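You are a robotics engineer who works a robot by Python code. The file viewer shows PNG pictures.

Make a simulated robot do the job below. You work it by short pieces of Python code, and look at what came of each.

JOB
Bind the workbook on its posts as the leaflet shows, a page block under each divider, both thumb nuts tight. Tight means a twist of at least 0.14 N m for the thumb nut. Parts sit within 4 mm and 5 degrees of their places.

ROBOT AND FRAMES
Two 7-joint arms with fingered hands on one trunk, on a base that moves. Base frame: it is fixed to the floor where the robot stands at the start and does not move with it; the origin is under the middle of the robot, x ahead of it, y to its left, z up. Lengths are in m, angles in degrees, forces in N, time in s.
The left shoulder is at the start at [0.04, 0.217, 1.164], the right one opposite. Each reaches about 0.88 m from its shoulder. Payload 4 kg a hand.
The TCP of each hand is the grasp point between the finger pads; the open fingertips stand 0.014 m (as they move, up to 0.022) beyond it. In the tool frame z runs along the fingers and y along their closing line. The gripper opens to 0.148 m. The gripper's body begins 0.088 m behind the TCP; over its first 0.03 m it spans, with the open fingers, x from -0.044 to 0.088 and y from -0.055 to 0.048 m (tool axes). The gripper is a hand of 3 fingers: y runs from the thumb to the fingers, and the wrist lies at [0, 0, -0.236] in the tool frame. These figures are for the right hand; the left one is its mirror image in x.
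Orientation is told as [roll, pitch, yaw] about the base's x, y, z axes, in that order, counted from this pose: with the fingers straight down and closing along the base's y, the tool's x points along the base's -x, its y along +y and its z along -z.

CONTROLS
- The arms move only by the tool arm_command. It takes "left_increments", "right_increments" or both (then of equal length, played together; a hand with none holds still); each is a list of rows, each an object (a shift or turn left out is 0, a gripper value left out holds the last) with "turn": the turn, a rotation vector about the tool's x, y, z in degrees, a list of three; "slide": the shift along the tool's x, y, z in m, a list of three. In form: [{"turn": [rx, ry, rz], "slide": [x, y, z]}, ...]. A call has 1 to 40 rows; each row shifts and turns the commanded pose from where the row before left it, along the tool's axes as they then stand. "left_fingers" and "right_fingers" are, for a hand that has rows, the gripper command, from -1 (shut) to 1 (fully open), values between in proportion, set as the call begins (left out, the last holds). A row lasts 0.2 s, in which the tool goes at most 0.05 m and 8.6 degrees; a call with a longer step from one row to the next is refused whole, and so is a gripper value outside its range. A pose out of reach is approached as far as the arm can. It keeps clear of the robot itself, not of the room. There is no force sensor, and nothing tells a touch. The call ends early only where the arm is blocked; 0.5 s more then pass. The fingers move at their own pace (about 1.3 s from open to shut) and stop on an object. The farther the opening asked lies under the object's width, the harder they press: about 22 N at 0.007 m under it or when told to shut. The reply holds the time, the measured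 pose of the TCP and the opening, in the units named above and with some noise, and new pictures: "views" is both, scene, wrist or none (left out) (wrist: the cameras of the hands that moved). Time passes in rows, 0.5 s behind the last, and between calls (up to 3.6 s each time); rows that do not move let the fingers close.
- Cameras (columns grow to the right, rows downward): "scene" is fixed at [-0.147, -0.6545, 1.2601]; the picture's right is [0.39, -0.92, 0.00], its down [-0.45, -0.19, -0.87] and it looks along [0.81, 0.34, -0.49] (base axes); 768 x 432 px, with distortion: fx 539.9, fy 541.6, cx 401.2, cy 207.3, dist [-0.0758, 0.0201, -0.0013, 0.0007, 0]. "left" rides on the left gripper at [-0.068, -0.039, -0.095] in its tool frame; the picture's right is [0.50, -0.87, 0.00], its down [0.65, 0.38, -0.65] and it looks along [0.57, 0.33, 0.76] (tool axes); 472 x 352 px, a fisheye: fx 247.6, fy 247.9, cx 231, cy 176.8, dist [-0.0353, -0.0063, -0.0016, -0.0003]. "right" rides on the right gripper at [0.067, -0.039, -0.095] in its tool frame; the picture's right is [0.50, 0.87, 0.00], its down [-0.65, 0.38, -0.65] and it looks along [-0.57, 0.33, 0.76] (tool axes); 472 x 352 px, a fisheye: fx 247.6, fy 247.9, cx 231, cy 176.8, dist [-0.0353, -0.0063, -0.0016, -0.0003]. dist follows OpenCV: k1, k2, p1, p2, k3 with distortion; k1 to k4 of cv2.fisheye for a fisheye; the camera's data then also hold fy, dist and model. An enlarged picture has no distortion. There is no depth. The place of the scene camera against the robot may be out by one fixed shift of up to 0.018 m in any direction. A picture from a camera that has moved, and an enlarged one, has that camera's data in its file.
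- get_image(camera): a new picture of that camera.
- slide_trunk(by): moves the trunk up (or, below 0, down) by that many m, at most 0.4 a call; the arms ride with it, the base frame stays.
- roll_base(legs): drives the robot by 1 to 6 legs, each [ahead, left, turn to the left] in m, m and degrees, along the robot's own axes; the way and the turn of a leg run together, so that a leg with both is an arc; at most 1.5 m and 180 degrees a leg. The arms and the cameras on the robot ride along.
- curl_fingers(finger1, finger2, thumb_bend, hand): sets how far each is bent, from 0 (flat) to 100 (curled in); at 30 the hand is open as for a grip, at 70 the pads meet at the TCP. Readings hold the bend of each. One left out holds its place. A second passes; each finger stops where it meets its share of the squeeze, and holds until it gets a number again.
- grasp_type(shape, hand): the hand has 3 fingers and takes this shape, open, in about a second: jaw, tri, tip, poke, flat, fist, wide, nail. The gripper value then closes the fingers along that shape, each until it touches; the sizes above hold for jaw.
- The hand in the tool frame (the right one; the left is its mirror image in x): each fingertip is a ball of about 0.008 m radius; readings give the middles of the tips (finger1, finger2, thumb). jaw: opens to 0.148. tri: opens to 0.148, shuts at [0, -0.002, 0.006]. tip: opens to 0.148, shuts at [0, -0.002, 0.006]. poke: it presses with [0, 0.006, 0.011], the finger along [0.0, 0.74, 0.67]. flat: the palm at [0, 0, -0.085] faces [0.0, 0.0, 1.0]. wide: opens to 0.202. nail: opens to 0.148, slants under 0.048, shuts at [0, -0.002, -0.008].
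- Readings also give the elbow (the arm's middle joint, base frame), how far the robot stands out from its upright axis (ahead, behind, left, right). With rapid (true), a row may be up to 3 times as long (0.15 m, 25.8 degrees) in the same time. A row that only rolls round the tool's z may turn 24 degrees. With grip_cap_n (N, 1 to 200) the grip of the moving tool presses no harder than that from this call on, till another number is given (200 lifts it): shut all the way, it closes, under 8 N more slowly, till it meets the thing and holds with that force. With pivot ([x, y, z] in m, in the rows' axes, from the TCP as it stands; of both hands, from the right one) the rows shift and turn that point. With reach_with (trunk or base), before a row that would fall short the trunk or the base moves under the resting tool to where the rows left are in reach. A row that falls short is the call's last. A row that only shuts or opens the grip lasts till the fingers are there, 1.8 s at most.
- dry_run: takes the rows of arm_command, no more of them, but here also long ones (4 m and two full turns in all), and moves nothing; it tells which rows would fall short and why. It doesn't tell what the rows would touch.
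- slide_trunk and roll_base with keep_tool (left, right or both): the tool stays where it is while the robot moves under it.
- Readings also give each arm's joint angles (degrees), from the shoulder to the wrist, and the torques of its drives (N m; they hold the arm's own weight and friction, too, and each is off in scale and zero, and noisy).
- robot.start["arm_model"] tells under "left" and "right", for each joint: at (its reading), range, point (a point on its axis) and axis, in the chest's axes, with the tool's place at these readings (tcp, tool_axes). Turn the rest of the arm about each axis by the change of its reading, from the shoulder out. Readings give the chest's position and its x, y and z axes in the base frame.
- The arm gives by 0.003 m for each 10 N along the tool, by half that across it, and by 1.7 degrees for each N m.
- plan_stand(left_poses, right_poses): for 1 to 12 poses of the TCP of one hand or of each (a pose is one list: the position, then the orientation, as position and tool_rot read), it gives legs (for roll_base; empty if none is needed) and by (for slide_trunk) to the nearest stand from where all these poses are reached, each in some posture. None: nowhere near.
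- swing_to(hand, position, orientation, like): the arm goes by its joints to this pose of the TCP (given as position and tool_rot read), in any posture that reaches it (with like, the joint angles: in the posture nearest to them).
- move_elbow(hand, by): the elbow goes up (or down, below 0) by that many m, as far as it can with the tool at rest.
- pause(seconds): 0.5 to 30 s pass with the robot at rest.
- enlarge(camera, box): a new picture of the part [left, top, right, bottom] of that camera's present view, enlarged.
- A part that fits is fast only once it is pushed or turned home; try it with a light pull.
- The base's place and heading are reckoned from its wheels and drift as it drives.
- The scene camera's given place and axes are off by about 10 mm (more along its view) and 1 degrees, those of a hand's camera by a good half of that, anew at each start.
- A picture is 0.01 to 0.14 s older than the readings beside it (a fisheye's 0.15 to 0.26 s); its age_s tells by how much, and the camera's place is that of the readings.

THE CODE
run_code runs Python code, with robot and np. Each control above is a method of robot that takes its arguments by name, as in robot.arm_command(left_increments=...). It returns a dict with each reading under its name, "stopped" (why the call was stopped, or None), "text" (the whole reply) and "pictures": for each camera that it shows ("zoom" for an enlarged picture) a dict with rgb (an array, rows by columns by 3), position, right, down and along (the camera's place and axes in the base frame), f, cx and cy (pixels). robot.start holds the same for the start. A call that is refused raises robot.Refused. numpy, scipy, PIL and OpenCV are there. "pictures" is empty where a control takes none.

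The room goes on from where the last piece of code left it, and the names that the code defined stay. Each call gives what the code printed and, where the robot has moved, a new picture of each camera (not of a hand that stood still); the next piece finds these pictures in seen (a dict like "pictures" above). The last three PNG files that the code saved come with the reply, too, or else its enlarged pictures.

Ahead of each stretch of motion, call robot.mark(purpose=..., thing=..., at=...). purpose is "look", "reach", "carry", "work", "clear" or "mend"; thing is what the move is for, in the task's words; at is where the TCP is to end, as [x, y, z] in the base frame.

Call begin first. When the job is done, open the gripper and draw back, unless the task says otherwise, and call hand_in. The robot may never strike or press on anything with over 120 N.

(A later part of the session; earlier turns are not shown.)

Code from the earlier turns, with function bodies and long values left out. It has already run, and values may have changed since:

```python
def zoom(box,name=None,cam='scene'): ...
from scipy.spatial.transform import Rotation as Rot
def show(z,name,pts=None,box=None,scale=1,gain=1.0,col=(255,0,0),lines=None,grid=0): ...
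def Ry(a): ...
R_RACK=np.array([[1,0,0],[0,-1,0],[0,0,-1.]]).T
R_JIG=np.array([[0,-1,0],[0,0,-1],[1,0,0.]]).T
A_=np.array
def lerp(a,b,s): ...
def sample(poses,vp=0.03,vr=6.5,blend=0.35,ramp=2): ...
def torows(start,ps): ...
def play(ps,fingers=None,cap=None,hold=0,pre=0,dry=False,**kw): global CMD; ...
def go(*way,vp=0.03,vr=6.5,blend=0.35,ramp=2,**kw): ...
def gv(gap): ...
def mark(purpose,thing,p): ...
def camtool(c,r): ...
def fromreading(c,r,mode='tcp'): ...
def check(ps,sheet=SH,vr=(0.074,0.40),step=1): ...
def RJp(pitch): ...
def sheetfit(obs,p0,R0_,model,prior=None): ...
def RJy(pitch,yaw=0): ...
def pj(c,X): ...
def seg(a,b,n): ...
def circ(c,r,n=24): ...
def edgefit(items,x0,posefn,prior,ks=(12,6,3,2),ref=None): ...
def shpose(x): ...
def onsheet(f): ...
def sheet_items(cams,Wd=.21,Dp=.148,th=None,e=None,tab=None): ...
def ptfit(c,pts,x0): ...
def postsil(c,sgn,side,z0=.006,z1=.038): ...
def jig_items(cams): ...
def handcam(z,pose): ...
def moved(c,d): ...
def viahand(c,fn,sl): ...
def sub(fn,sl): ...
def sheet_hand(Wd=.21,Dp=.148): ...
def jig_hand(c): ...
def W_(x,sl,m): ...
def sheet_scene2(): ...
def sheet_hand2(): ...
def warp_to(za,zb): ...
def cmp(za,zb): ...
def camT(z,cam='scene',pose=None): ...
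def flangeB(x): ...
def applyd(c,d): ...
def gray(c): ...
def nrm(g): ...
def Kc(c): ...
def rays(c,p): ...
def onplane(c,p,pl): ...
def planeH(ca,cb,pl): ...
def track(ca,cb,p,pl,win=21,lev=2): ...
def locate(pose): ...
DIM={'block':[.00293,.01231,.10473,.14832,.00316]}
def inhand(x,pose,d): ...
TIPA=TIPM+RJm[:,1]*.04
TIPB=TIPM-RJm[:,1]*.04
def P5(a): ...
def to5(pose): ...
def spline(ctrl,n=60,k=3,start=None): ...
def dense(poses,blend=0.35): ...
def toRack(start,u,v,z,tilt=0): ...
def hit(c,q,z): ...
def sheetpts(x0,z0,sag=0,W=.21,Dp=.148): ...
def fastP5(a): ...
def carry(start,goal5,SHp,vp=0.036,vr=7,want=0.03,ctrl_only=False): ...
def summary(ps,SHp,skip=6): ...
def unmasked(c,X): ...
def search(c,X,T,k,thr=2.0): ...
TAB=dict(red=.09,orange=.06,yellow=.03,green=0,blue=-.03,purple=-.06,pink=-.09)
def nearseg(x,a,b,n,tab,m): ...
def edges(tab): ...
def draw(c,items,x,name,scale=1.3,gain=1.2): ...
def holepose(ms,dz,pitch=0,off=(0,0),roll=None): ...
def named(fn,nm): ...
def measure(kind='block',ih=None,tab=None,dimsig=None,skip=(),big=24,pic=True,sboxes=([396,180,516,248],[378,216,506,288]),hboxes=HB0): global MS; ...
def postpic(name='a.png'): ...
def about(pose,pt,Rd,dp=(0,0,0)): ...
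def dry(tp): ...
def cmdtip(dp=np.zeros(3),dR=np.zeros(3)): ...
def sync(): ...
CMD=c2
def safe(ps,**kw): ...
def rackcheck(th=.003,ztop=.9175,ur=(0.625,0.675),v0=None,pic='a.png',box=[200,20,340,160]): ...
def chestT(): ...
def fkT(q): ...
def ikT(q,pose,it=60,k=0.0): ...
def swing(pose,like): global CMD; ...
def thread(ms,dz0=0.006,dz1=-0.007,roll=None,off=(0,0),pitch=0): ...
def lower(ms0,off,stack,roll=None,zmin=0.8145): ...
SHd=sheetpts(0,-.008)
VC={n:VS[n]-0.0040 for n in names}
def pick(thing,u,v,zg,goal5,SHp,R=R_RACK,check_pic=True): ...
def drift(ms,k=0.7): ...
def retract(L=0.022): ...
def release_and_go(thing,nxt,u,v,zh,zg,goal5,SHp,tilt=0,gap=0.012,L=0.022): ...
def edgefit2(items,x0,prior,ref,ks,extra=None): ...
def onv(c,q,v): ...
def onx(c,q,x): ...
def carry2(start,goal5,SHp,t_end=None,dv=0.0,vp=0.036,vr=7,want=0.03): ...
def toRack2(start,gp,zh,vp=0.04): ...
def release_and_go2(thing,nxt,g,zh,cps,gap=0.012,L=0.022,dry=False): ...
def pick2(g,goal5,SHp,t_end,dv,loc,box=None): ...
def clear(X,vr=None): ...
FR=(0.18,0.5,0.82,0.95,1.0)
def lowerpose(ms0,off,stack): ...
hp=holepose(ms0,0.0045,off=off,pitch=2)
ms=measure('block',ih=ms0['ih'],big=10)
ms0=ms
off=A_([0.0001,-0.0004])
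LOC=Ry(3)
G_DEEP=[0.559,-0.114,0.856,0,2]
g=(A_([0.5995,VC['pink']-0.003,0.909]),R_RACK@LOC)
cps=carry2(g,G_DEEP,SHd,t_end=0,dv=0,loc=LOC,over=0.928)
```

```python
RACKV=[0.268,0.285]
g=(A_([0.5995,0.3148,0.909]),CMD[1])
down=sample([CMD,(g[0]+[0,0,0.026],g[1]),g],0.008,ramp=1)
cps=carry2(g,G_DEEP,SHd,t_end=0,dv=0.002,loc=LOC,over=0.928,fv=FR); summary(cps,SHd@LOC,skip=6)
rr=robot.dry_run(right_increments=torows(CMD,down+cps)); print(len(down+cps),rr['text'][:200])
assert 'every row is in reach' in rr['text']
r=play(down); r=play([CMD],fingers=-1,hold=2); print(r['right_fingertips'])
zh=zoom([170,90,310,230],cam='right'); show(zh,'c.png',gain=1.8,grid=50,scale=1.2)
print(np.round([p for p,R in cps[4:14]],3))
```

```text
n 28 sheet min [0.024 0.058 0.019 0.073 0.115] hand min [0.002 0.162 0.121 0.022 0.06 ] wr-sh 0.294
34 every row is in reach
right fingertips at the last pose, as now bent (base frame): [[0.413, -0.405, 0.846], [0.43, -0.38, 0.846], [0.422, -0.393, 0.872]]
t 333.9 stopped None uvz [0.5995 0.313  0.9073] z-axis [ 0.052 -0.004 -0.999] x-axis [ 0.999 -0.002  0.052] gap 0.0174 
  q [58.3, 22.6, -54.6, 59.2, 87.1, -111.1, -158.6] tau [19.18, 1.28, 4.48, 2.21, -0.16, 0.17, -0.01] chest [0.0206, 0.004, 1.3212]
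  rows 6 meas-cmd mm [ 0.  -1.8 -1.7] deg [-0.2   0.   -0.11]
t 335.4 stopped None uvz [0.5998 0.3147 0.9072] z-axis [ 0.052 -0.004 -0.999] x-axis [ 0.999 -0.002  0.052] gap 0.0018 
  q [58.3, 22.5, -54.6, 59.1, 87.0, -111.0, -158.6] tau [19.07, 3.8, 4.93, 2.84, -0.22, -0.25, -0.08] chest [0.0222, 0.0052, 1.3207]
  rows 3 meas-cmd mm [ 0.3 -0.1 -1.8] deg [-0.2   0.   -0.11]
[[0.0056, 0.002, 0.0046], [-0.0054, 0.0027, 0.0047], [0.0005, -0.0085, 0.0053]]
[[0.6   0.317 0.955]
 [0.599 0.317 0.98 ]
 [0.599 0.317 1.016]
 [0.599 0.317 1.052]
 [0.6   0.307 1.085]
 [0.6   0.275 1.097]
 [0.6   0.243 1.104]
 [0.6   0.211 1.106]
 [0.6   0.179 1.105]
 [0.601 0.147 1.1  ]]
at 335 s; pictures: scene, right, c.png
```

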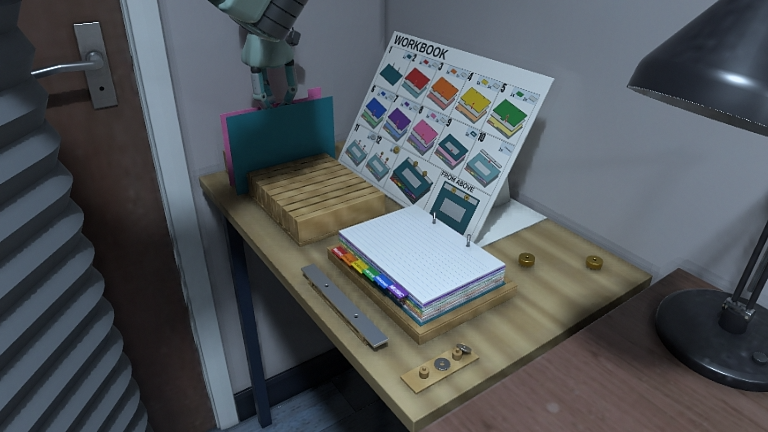

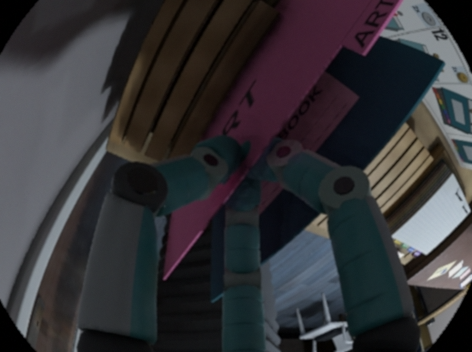

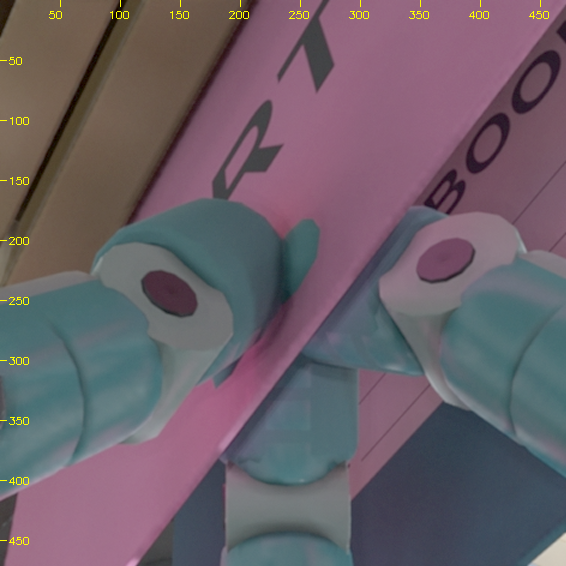

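```python
mark('carry','pink divider',G_DEEP[:3])
r=safe(cps,hold=3)
ih=(LOC.T@A_([0.001,0.002,0.1275]),LOC.T@R_JIG.T@Rot.from_euler('xyz',[0,2.5,-0.5],degrees=True).as_matrix())
ms=measure('div',ih=ih,tab=TAB['pink']); print(drift(ms))
```

```text
t 342.4 stopped None uvz [ 0.5584 -0.1141  0.8561] z-axis [ 0.998 -0.056 -0.038] x-axis [-0.056 -0.998  0.002] gap 0.0021 
  q [-13.9, 46.8, -52.7, 98.4, -16.6, -126.3, -6.8] tau [0.98, 10.31, 1.98, 2.7, -0.87, -0.7, -0.17] chest [0.0182, 0.0043, 1.3201]
  rows 31 meas-cmd mm [-0.6 -0.1  0.1] deg [ 0.02  0.2  -0.2 ]
sheet [ 0.6872 -0.1088  0.8478] rpy [ 0.26  4.5  -0.35] sd [0.08 0.08 0.06] dims [  1.   12.2 104.8 148.    3.1]
hole-post mm A [-0.84  0.46 16.  ] B [-1.63  0.47 15.83] | cam [ 0.7  5.3 -4. ] [ 0.   -0.03 -0.35] leaf (97, 0.03)
far70:0.03 left14:0.04 hA32:0.12 hB38:0.16 far29:0.09 right31:0.81 near28:0.08 hB36:0.18 Hfar34:0.02 Hright35:0.12 Hnear12:0.28 Hfar51:0.14 Hnear14:0.16 Hleft23:0.07 Hnear44:0.44 Hfar61:0.15 Hright46:0.12 Hnear21:0.12
[0.0007 0.001  0.0002]
at 342 s; pictures: scene, right, a.png
```

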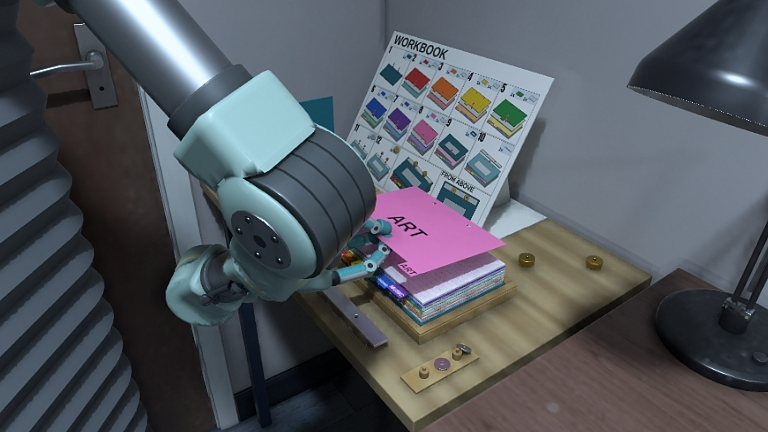

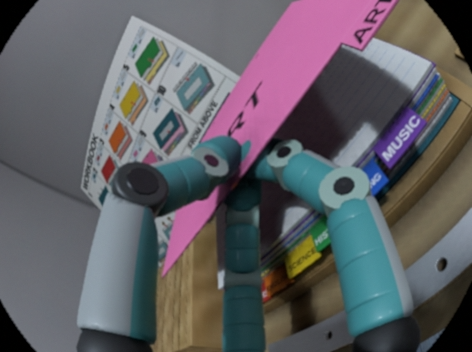

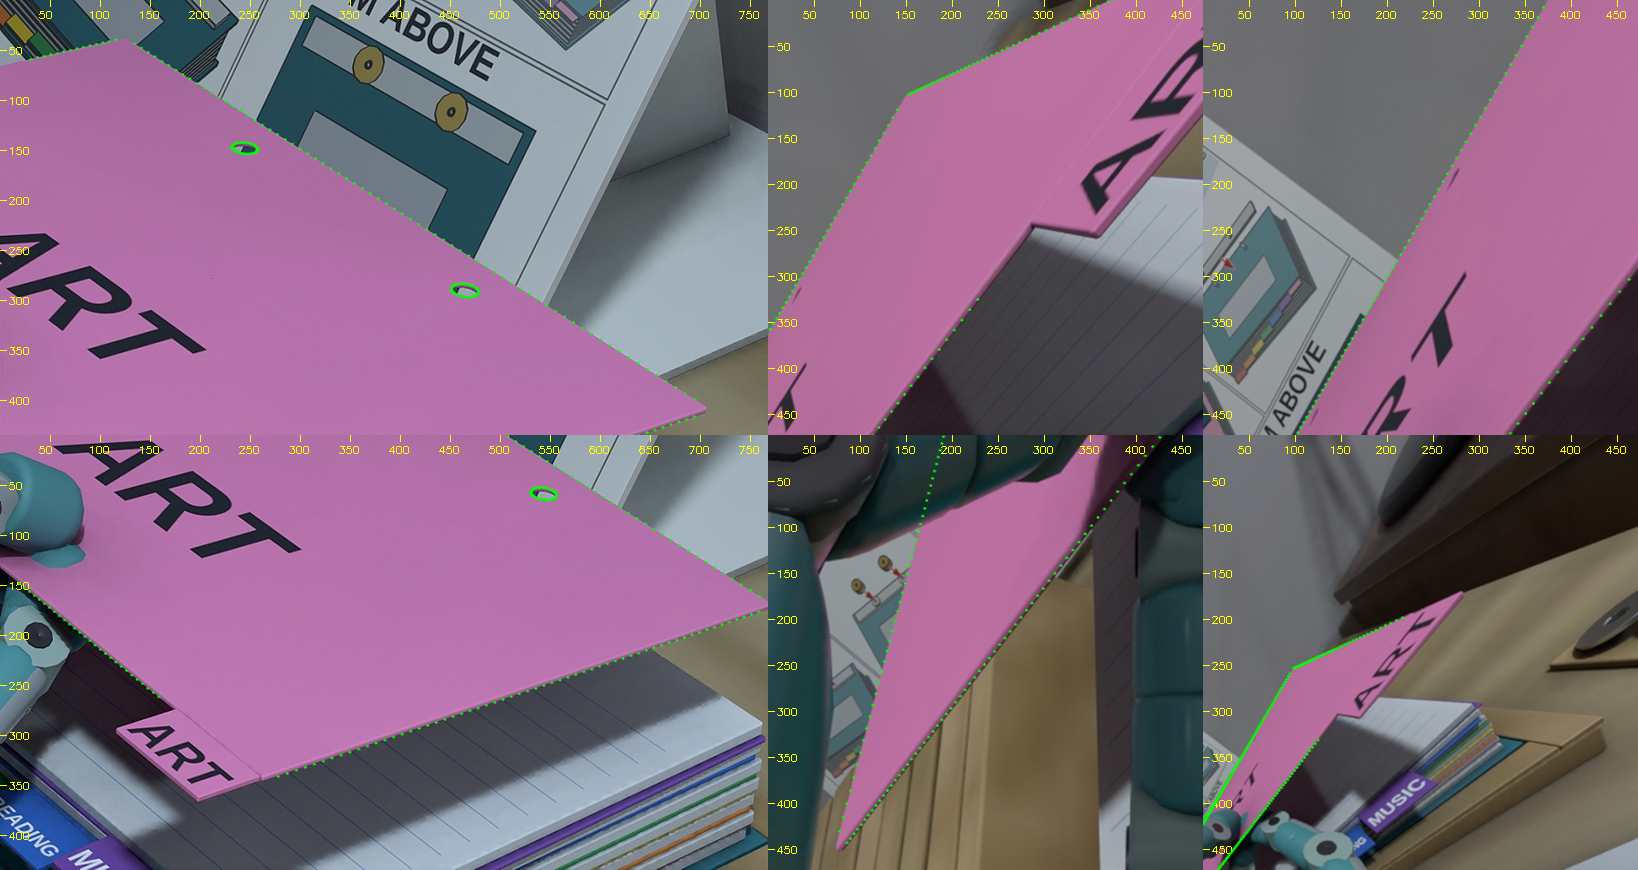

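```python
cb=camT(zoom([310,195,530,350]))
def onpost(c,q,P):
    d=rays(c,A_([q],float))[0]; t=((P[:2]-c['o'][:2])@d[:2])/(d[:2]@d[:2]); return c['o']+d*t
print(onpost(cb,(517.5,141.5),TIPB),onpost(cb,(422.5,78),TIPA),'yellow',onpost(cb,(514,172),TIPB))
ms0=ms; off=-drift(ms0,0.5)[:2]
hp=holepose(ms0,0.004,off=off,pitch=3); print(hp[0])
r=safe(sample([CMD,hp],0.004,1.2,0.25,1),hold=3)
ms=measure('div',ih=ms0['ih'],tab=TAB['pink'],big=10); print(drift(ms), ms['ih'][0]-ms0['ih'][0])
```

```text
[ 0.6887 -0.1494  0.8121] [ 0.6885 -0.0695  0.812 ] yellow [ 0.6884 -0.1492  0.7926]
[ 0.5602 -0.1165  0.8507]
t 343.8 stopped None uvz [ 0.5588 -0.1178  0.8494] z-axis [ 0.995 -0.047 -0.085] x-axis [-0.047 -0.999  0.003] gap 0.0021 
  q [-13.9, 48.2, -53.3, 99.5, -15.4, -124.1, -7.6] tau [-0.99, 11.34, 2.81, 3.14, -0.79, -0.73, -0.1] chest [0.0181, 0.0043, 1.3201]
  rows 7 meas-cmd mm [-1.4 -1.3 -1.3] deg [ 0.03 -0.1  -0.27]
sheet [ 0.689  -0.1095  0.8355] rpy [0.27 7.17 0.24] sd [0.07 0.08 0.06] dims [  1.   12.2 104.8 148.    3.1]
hole-post mm A [ 0.55 -0.22  3.73] B [ 0.57 -0.22  3.55] | cam [ 1.1  6.3 -5.3] [-0.1  -0.31 -0.43] leaf (97, 0.03)
far67:0.06 left11:0.10 hA37:0.22 hB37:0.32 far38:0.12 right37:0.58 near15:0.97 hB34:0.34 Hfar34:0.05 Hright39:0.08 Hnear10:0.26 Hfar59:0.06 Hnear8:0.05 Hleft20:0.06 Hnear51:0.40 Hfar68:0.10 Hright48:0.07 Hnear20:0.05
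[0.0001 0.0006 0.0005] [ 0.0003 -0.0004  0.0005]
at 344 s; pictures: scene, right, a.png
```

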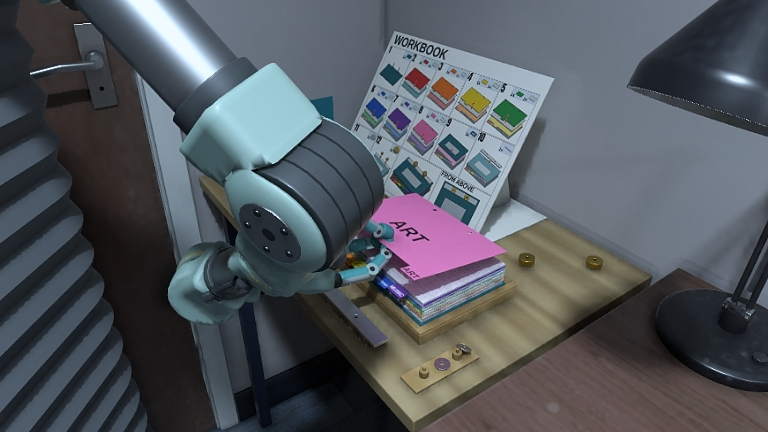

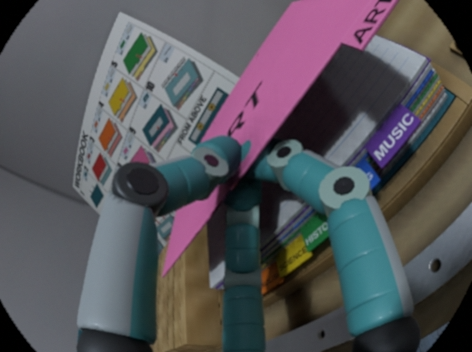

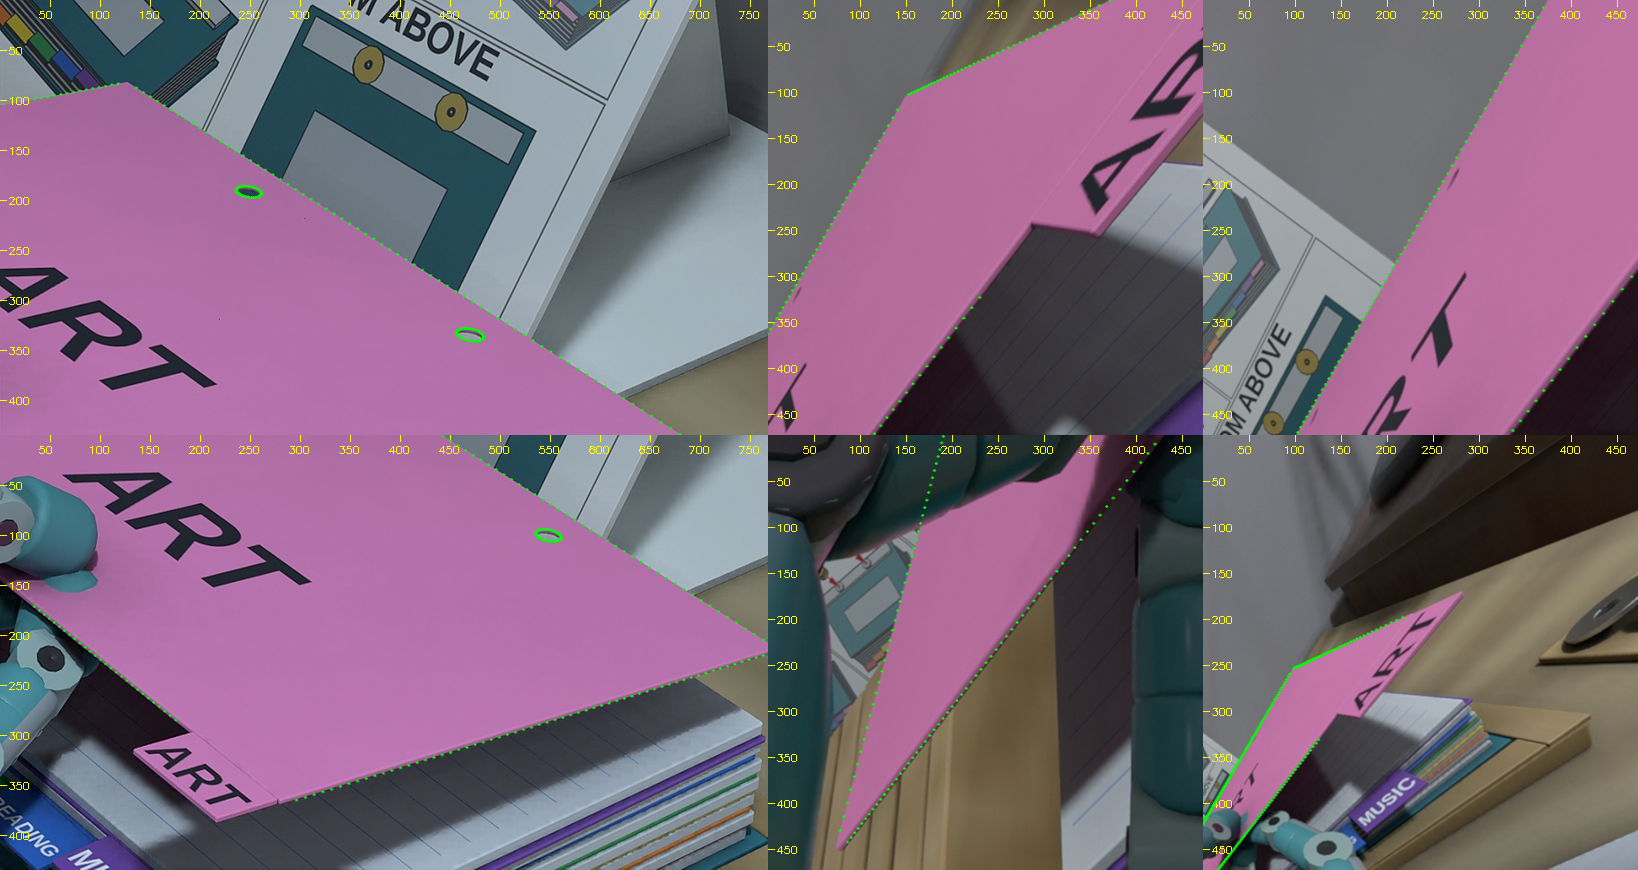

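```python
ms0=ms; off=A_([0.0,-0.0002])
r=thread(ms0,dz0=0.0025,dz1=-0.007,off=off)
```

```text
t 345.2 stopped None uvz [ 0.5588 -0.1173  0.8396] z-axis [ 0.995 -0.047 -0.084] x-axis [-0.047 -0.999  0.003] gap 0.0021 
  q [-13.4, 47.1, -53.9, 96.9, -16.3, -123.1, -6.8] tau [0.44, 10.1, 1.59, 2.88, -0.71, -0.6, -0.08] chest [0.0182, 0.0043, 1.3201]
  rows 6 meas-cmd mm [-0.8 -0.9 -0.5] deg [ 0.02 -0.2  -0.26]
at 345 s; pictures: scene, right, a.png
```

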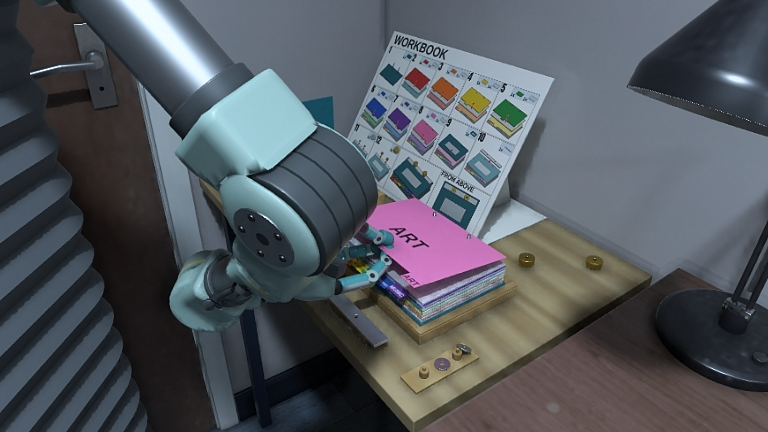

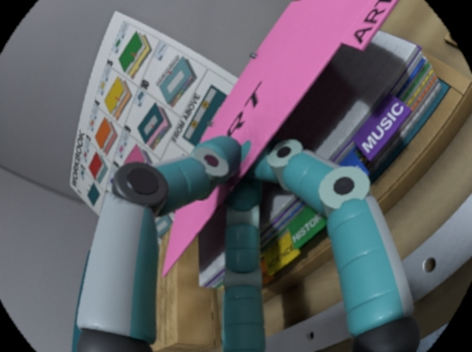

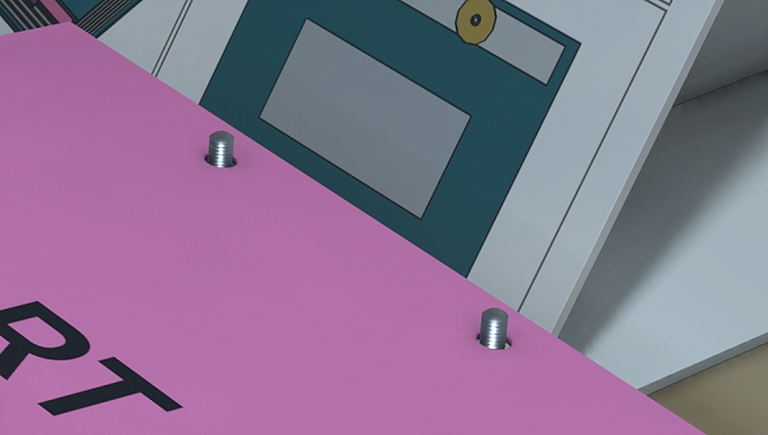

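```python
b=holepose(ms0,-0.015,pitch=3.25,off=off); print(b[0])
r=safe(sample([CMD,b],0.005,1.5,0.4,1))
LOC=np.eye(3); RACKV=[0.40,0.401]
SHv=sheetpts(0,-0.0085,W=0.216,Dp=0.156); G_COV=[0.555,-0.114,0.862,0,4]
g=(A_([0.5995,VC['teal']-0.002,0.917]),R_RACK@LOC)
cps=carry2(g,G_COV,SHv,t_end=0,dv=0,loc=LOC,over=0.835); summary(cps,SHv@LOC,skip=6)
RACKV=[0.268,0.285]
release_and_go2('pink divider','front cover',g,0.952,cps,gap=0.018,L=0.028)
v=rackcheck(th=0.002,ztop=0.9255)
```

```text
[ 0.5604 -0.1164  0.8393]
t 346.4 stopped None uvz [ 0.5591 -0.1174  0.8383] z-axis [ 0.988 -0.047 -0.146] x-axis [-0.047 -0.999  0.005] gap 0.0022 
  q [-13.6, 49.0, -53.9, 100.2, -13.7, -121.3, -8.9] tau [-0.18, 11.42, 2.51, 2.88, -0.59, -0.6, -0.18] chest [0.0182, 0.0043, 1.3201]
  rows 4 meas-cmd mm [-1.3 -1.  -1. ] deg [ 0.08  0.16 -0.28]
n 26 sheet min [0.034 0.044 0.02  0.073 0.163] hand min [0.074 0.16  0.126 0.029 0.104] wr-sh 0.319
n 19 sheet min [0. 0. 0. 0. 0.] hand min [0.036 0.193 0.138 0.022 0.128] wr-sh 0.344
t 348.6 stopped None uvz [ 0.5292 -0.1162  0.8399] z-axis [ 0.988 -0.047 -0.146] x-axis [-0.047 -0.999  0.005] gap 0.0183 
  q [-16.5, 46.7, -53.2, 102.4, -15.0, -124.9, -8.7] tau [-0.64, 9.8, 1.61, 2.96, -0.8, -0.73, -0.11] chest [0.0178, 0.0045, 1.3201]
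  rows 4 meas-cmd mm [-3.2  0.2 -1.4] deg [ 0.08  0.16 -0.28]
t 354.3 stopped None uvz [0.5993 0.2726 0.9485] z-axis [-0.003  0.002 -1.   ] x-axis [ 1.    -0.    -0.003] gap 0.0183 
  q [58.7, 31.2, -54.0, 71.9, 100.2, -120.4, -150.3] tau [17.62, 3.74, 5.53, 2.51, -0.11, 0.26, -0.13] chest [0.0193, 0.0054, 1.3193]
  rows 23 meas-cmd mm [-0.2 -0.2 -3.5] deg [ 0.1  0.2 -0. ]
[[0.0138, 0.0086, 0.0059], [-0.0151, 0.0092, 0.0056], [-0.0001, -0.0167, 0.0049]]
sheet mid v 0.2753, from TCP 0.0025
at 354 s; pictures: scene, right, b.png, a.png
```

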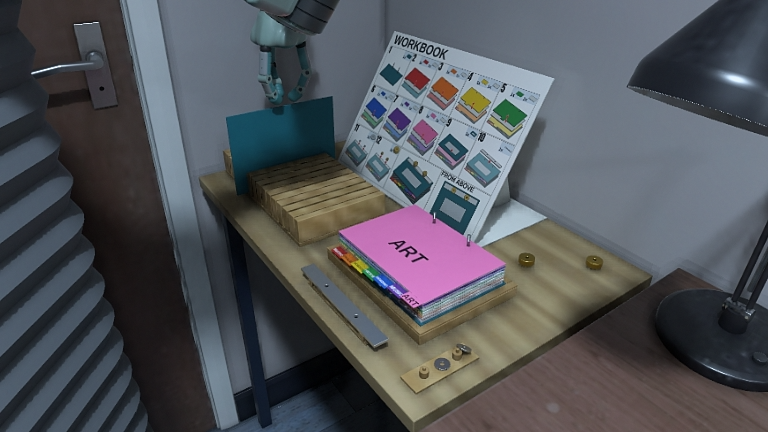

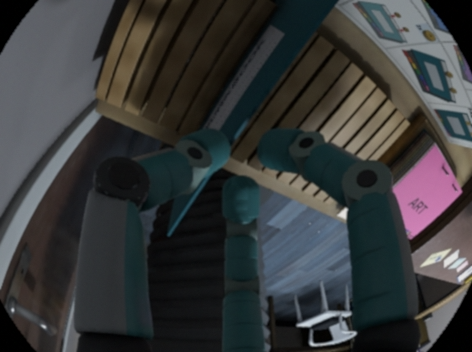

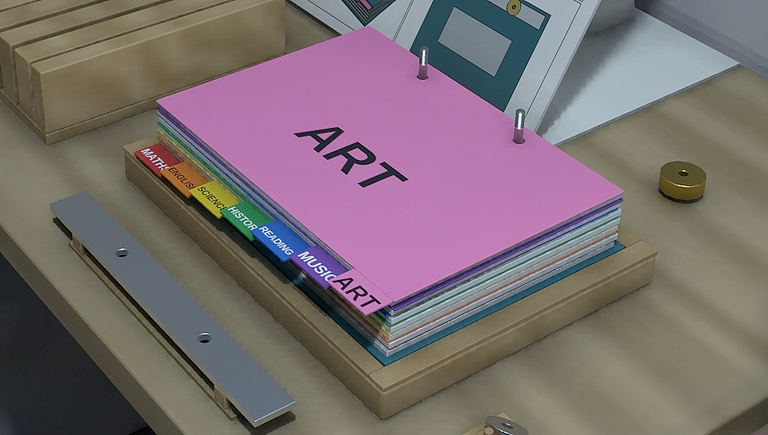

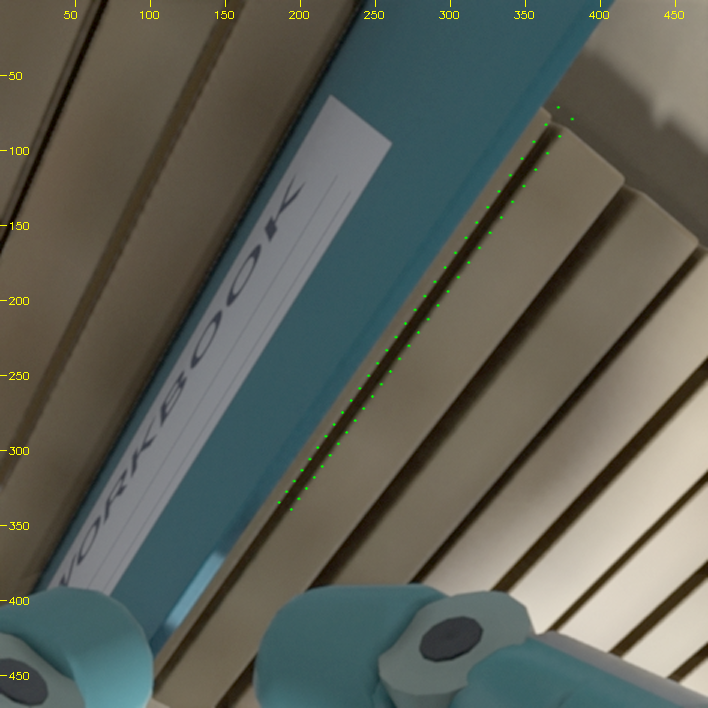

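```python
RACKV=[0.40,0.401]
g=(A_([0.5995,0.2738,0.9175]),CMD[1])
down=sample([CMD,(g[0]+[0,0,0.026],g[1]),g],0.008,ramp=1)
cps=carry2(g,G_COV,SHv,t_end=0,dv=-0.001,loc=LOC,over=0.835,fv=FR); summary(cps,SHv@LOC,skip=6)
rr=robot.dry_run(right_increments=torows(CMD,down+cps)); print(len(down+cps),rr['text'][:200])
assert 'every row is in reach' in rr['text']
r=play(down); r=play([CMD],fingers=-1,hold=2); print(r['right_fingertips'])
zh=zoom([170,90,310,230],cam='right'); show(zh,'c.png',gain=1.8,grid=50,scale=1.2)
```

```text
n 26 sheet min [0.034 0.044 0.02  0.073 0.163] hand min [0.074 0.16  0.126 0.029 0.103] wr-sh 0.319
32 every row is in reach
right fingertips at the last pose, as now bent (base frame): [[0.41, -0.402, 0.852], [0.426, -0.377, 0.853], [0.419, -0.391, 0.877]]
t 356.0 stopped None uvz [0.6002 0.2732 0.9148] z-axis [-0.003  0.003 -1.   ] x-axis [ 1.     0.    -0.003] gap 0.0183 
  q [56.0, 29.3, -53.2, 67.8, 94.3, -115.1, -155.8] tau [17.94, 3.82, 4.8, 2.13, -0.15, 0.19, -0.07] chest [0.0195, 0.0058, 1.3193]
  rows 6 meas-cmd mm [ 0.7 -0.6 -2.7] deg [ 0.2  0.2 -0. ]
t 358.2 stopped None uvz [0.6014 0.2733 0.9147] z-axis [-0.002  0.003 -1.   ] x-axis [ 1.    -0.    -0.002] gap 0.0026 
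  q [56.0, 29.5, -53.1, 67.8, 94.4, -115.0, -155.9] tau [18.04, 4.34, 4.95, 2.35, 0.05, 0.07, -0.04] chest [0.0196, 0.0058, 1.3193]
  rows 3 meas-cmd mm [ 1.9 -0.5 -2.8] deg [ 0.2  0.1 -0. ]
[[0.0062, 0.004, 0.0053], [-0.0052, 0.0046, 0.0047], [0.0005, -0.0091, 0.0057]]
at 358 s; pictures: scene, right, c.png
```

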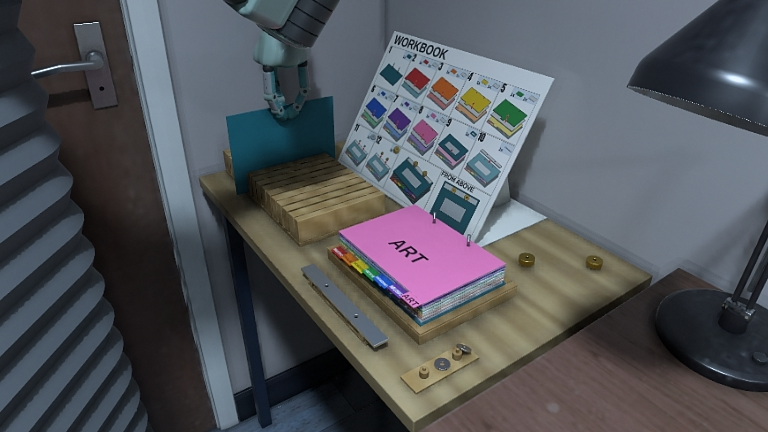

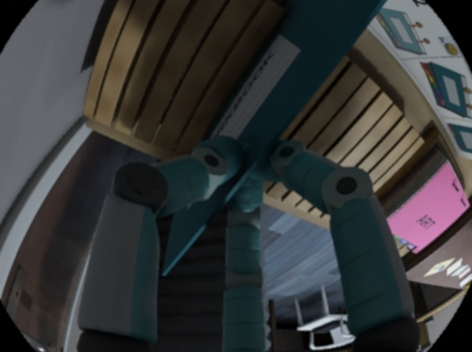

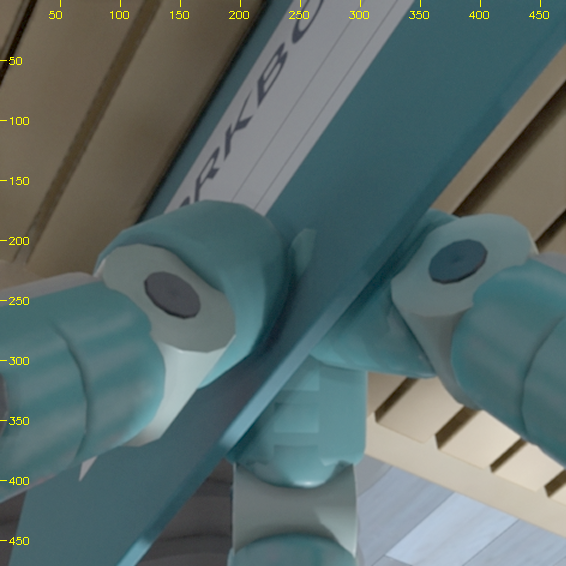

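```python
mark('carry','front cover',G_COV[:3])
r=safe(cps,hold=3)
DIM['cover']=[0.002,0.0163,0.108,0.1563,0.0031]
ih=(A_([0.001,0.004,0.1295]),R_JIG.T@Rot.from_euler('xyz',[0,3.8,-0.3],degrees=True).as_matrix())
ms=measure('cover',ih=ih,dimsig=[3e-4,1e-3,1e-3,1e-3,3e-4]); print(drift(ms))
```

```text
t 364.0 stopped None uvz [ 0.5551 -0.1157  0.8626] z-axis [ 0.998 -0.    -0.068] x-axis [-0.    -1.     0.003] gap 0.0024 
  q [-34.4, 23.3, -7.2, 101.8, -63.0, -73.3, -42.7] tau [-4.28, 6.57, 2.41, 3.34, -0.77, -0.48, -0.09] chest [0.0169, 0.0042, 1.32]
  rows 29 meas-cmd mm [ 0.1 -1.7  0.6] deg [-0.2 -0.1  0. ]
sheet [ 0.6877 -0.1082  0.8483] rpy [0.19 6.88 0.02] sd [0.09 0.09 0.08] dims [  2.06  16.2  107.45 156.01   3.12]
hole-post mm A [-0.67  1.1  15.87] B [-0.94  1.1  15.8 ] | cam [ 2.1  3.9 -4.2] [-0.17 -0.36 -0.12] leaf (97, 0.03)
far70:0.05 left12:0.29 right4:0.76 hA33:0.26 hB37:0.17 far27:0.07 right43:0.64 near21:0.44 hB37:0.20 Hfar38:0.05 Hright34:0.09 Hnear27:0.67 Hfar50:0.23 Hleft17:0.07 Hnear40:1.00 Hfar37:0.37 Hright43:0.39 Hnear36:0.24
[-0.0003  0.0015 -0.0004]
at 364 s; pictures: scene, right, a.png
```

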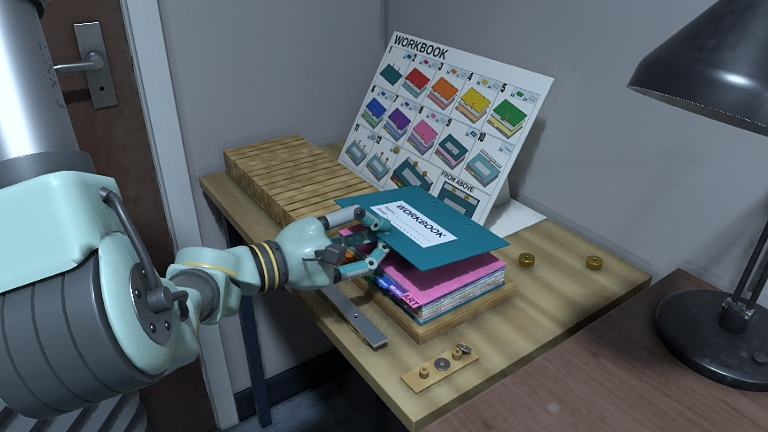

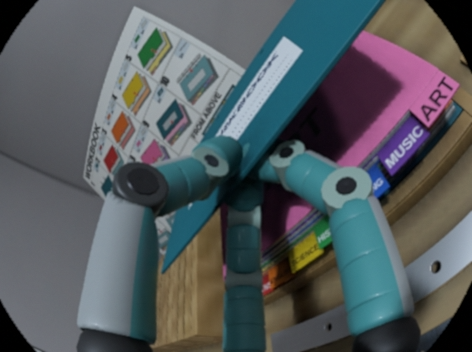

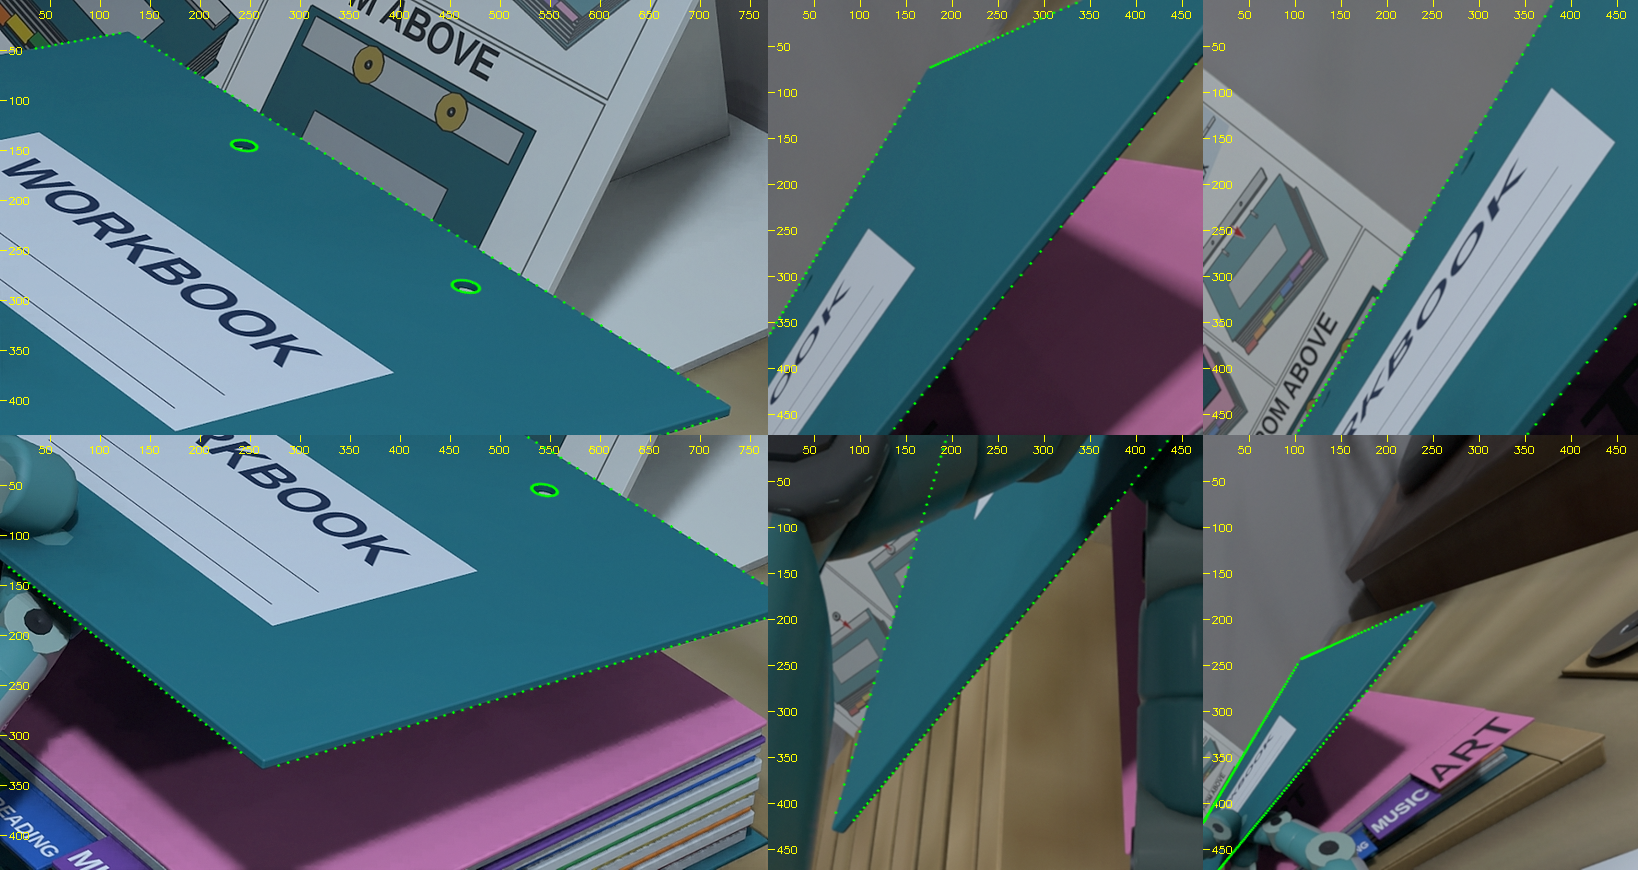

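```python
DIM['cover']=[0.00206,0.0162,0.10745,0.156,0.0031]
ms0=ms; off=-drift(ms0,0.3)[:2]
hp=holepose(ms0,0.004,off=off,pitch=1); print(hp[0])
r=safe(sample([CMD,hp],0.004,1.2,0.25,1),hold=3)
ms=measure('cover',ih=ms0['ih'],big=10,dimsig=[1e-4,3e-4,5e-4,5e-4,1e-4]); print(drift(ms), ms['ih'][0]-ms0['ih'][0])
```

```text
[ 0.5562 -0.1162  0.8524]
t 366.1 stopped None uvz [ 0.5536 -0.1183  0.8509] z-axis [ 0.996  0.    -0.085] x-axis [-0.    -1.    -0.002] gap 0.0024 
  q [-34.0, 23.2, -7.3, 100.1, -63.1, -72.6, -41.5] tau [-3.71, 6.39, 2.64, 4.14, -0.89, -0.59, -0.04] chest [0.0169, 0.0042, 1.32]
  rows 7 meas-cmd mm [-2.6 -2.1 -1.5] deg [ 0.1  -0.1  -0.19]
sheet [ 0.688  -0.1104  0.836 ] rpy [0.36 7.78 0.05] sd [0.09 0.09 0.07] dims [  2.01  16.24 107.53 156.14   3.11]
hole-post mm A [-0.39 -1.14  3.79] B [-0.66 -1.14  3.47] | cam [ 1.   4.1 -5. ] [-0.03 -0.44 -0.35] leaf (97, 0.03)
far66:0.04 left12:0.12 hA38:0.20 hB34:0.20 far34:0.05 right43:0.41 near43:0.05 hB38:0.18 Hfar38:0.06 Hright32:0.08 Hnear16:0.10 Hfar50:0.30 Hleft18:0.06 Hnear52:0.41 Hfar63:0.38 Hright37:0.39 Hnear35:0.14
[ 0.0001  0.0019 -0.0001] [ 0.0002 -0.0003  0.0003]
at 366 s; pictures: scene, right, a.png
```

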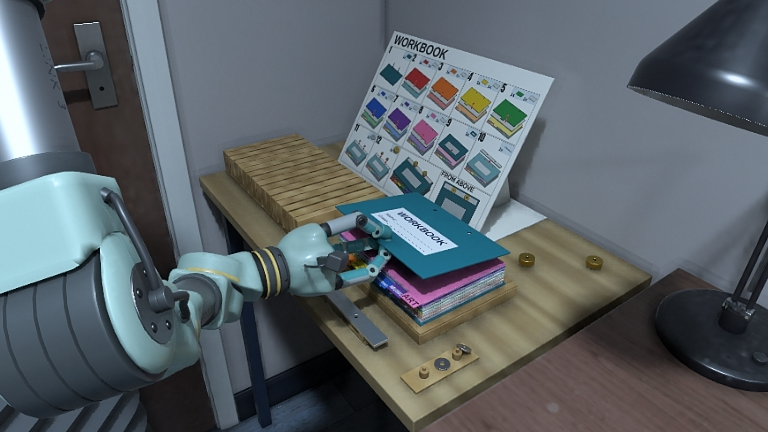

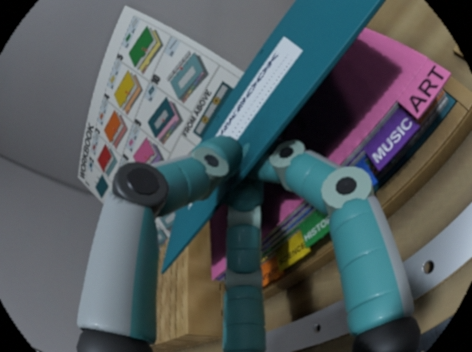

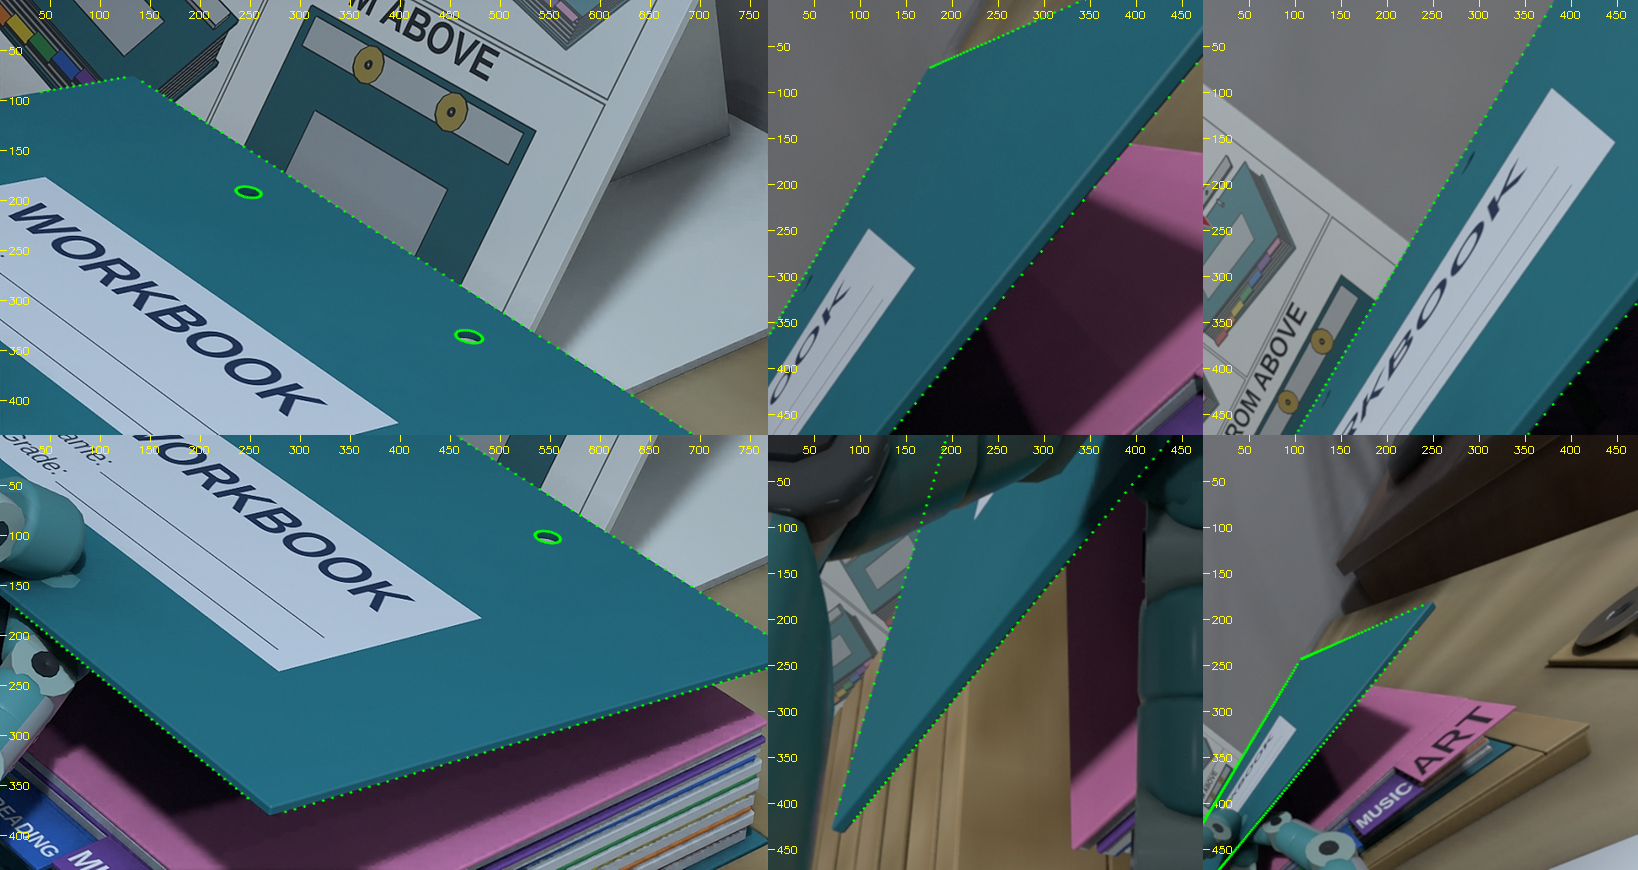

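```python
ms0=ms; off=A_([-0.0002,-0.0005])
r=thread(ms0,dz0=0.0025,dz1=-0.007,off=off)
z=zoom([295,255,405,355]); show(z,'b.png',gain=1.3,scale=1.5,grid=50)
z=zoom([395,335,490,400]); show(z,'c.png',gain=1.3,scale=1.5,grid=50)
```

```text
t 367.4 stopped None uvz [ 0.5558 -0.1174  0.8415] z-axis [ 0.996  0.007 -0.089] x-axis [ 0.007 -1.     0.002] gap 0.0024 
  q [-33.2, 23.0, -8.0, 97.6, -64.3, -72.2, -39.8] tau [-3.0, 6.06, 2.35, 3.03, -0.87, -0.51, -0.08] chest [0.0171, 0.0042, 1.32]
  rows 6 meas-cmd mm [-0.6 -1.4 -0.3] deg [-0.1   0.1   0.01]
at 367 s; pictures: scene, right, a.png, b.png, c.png
```

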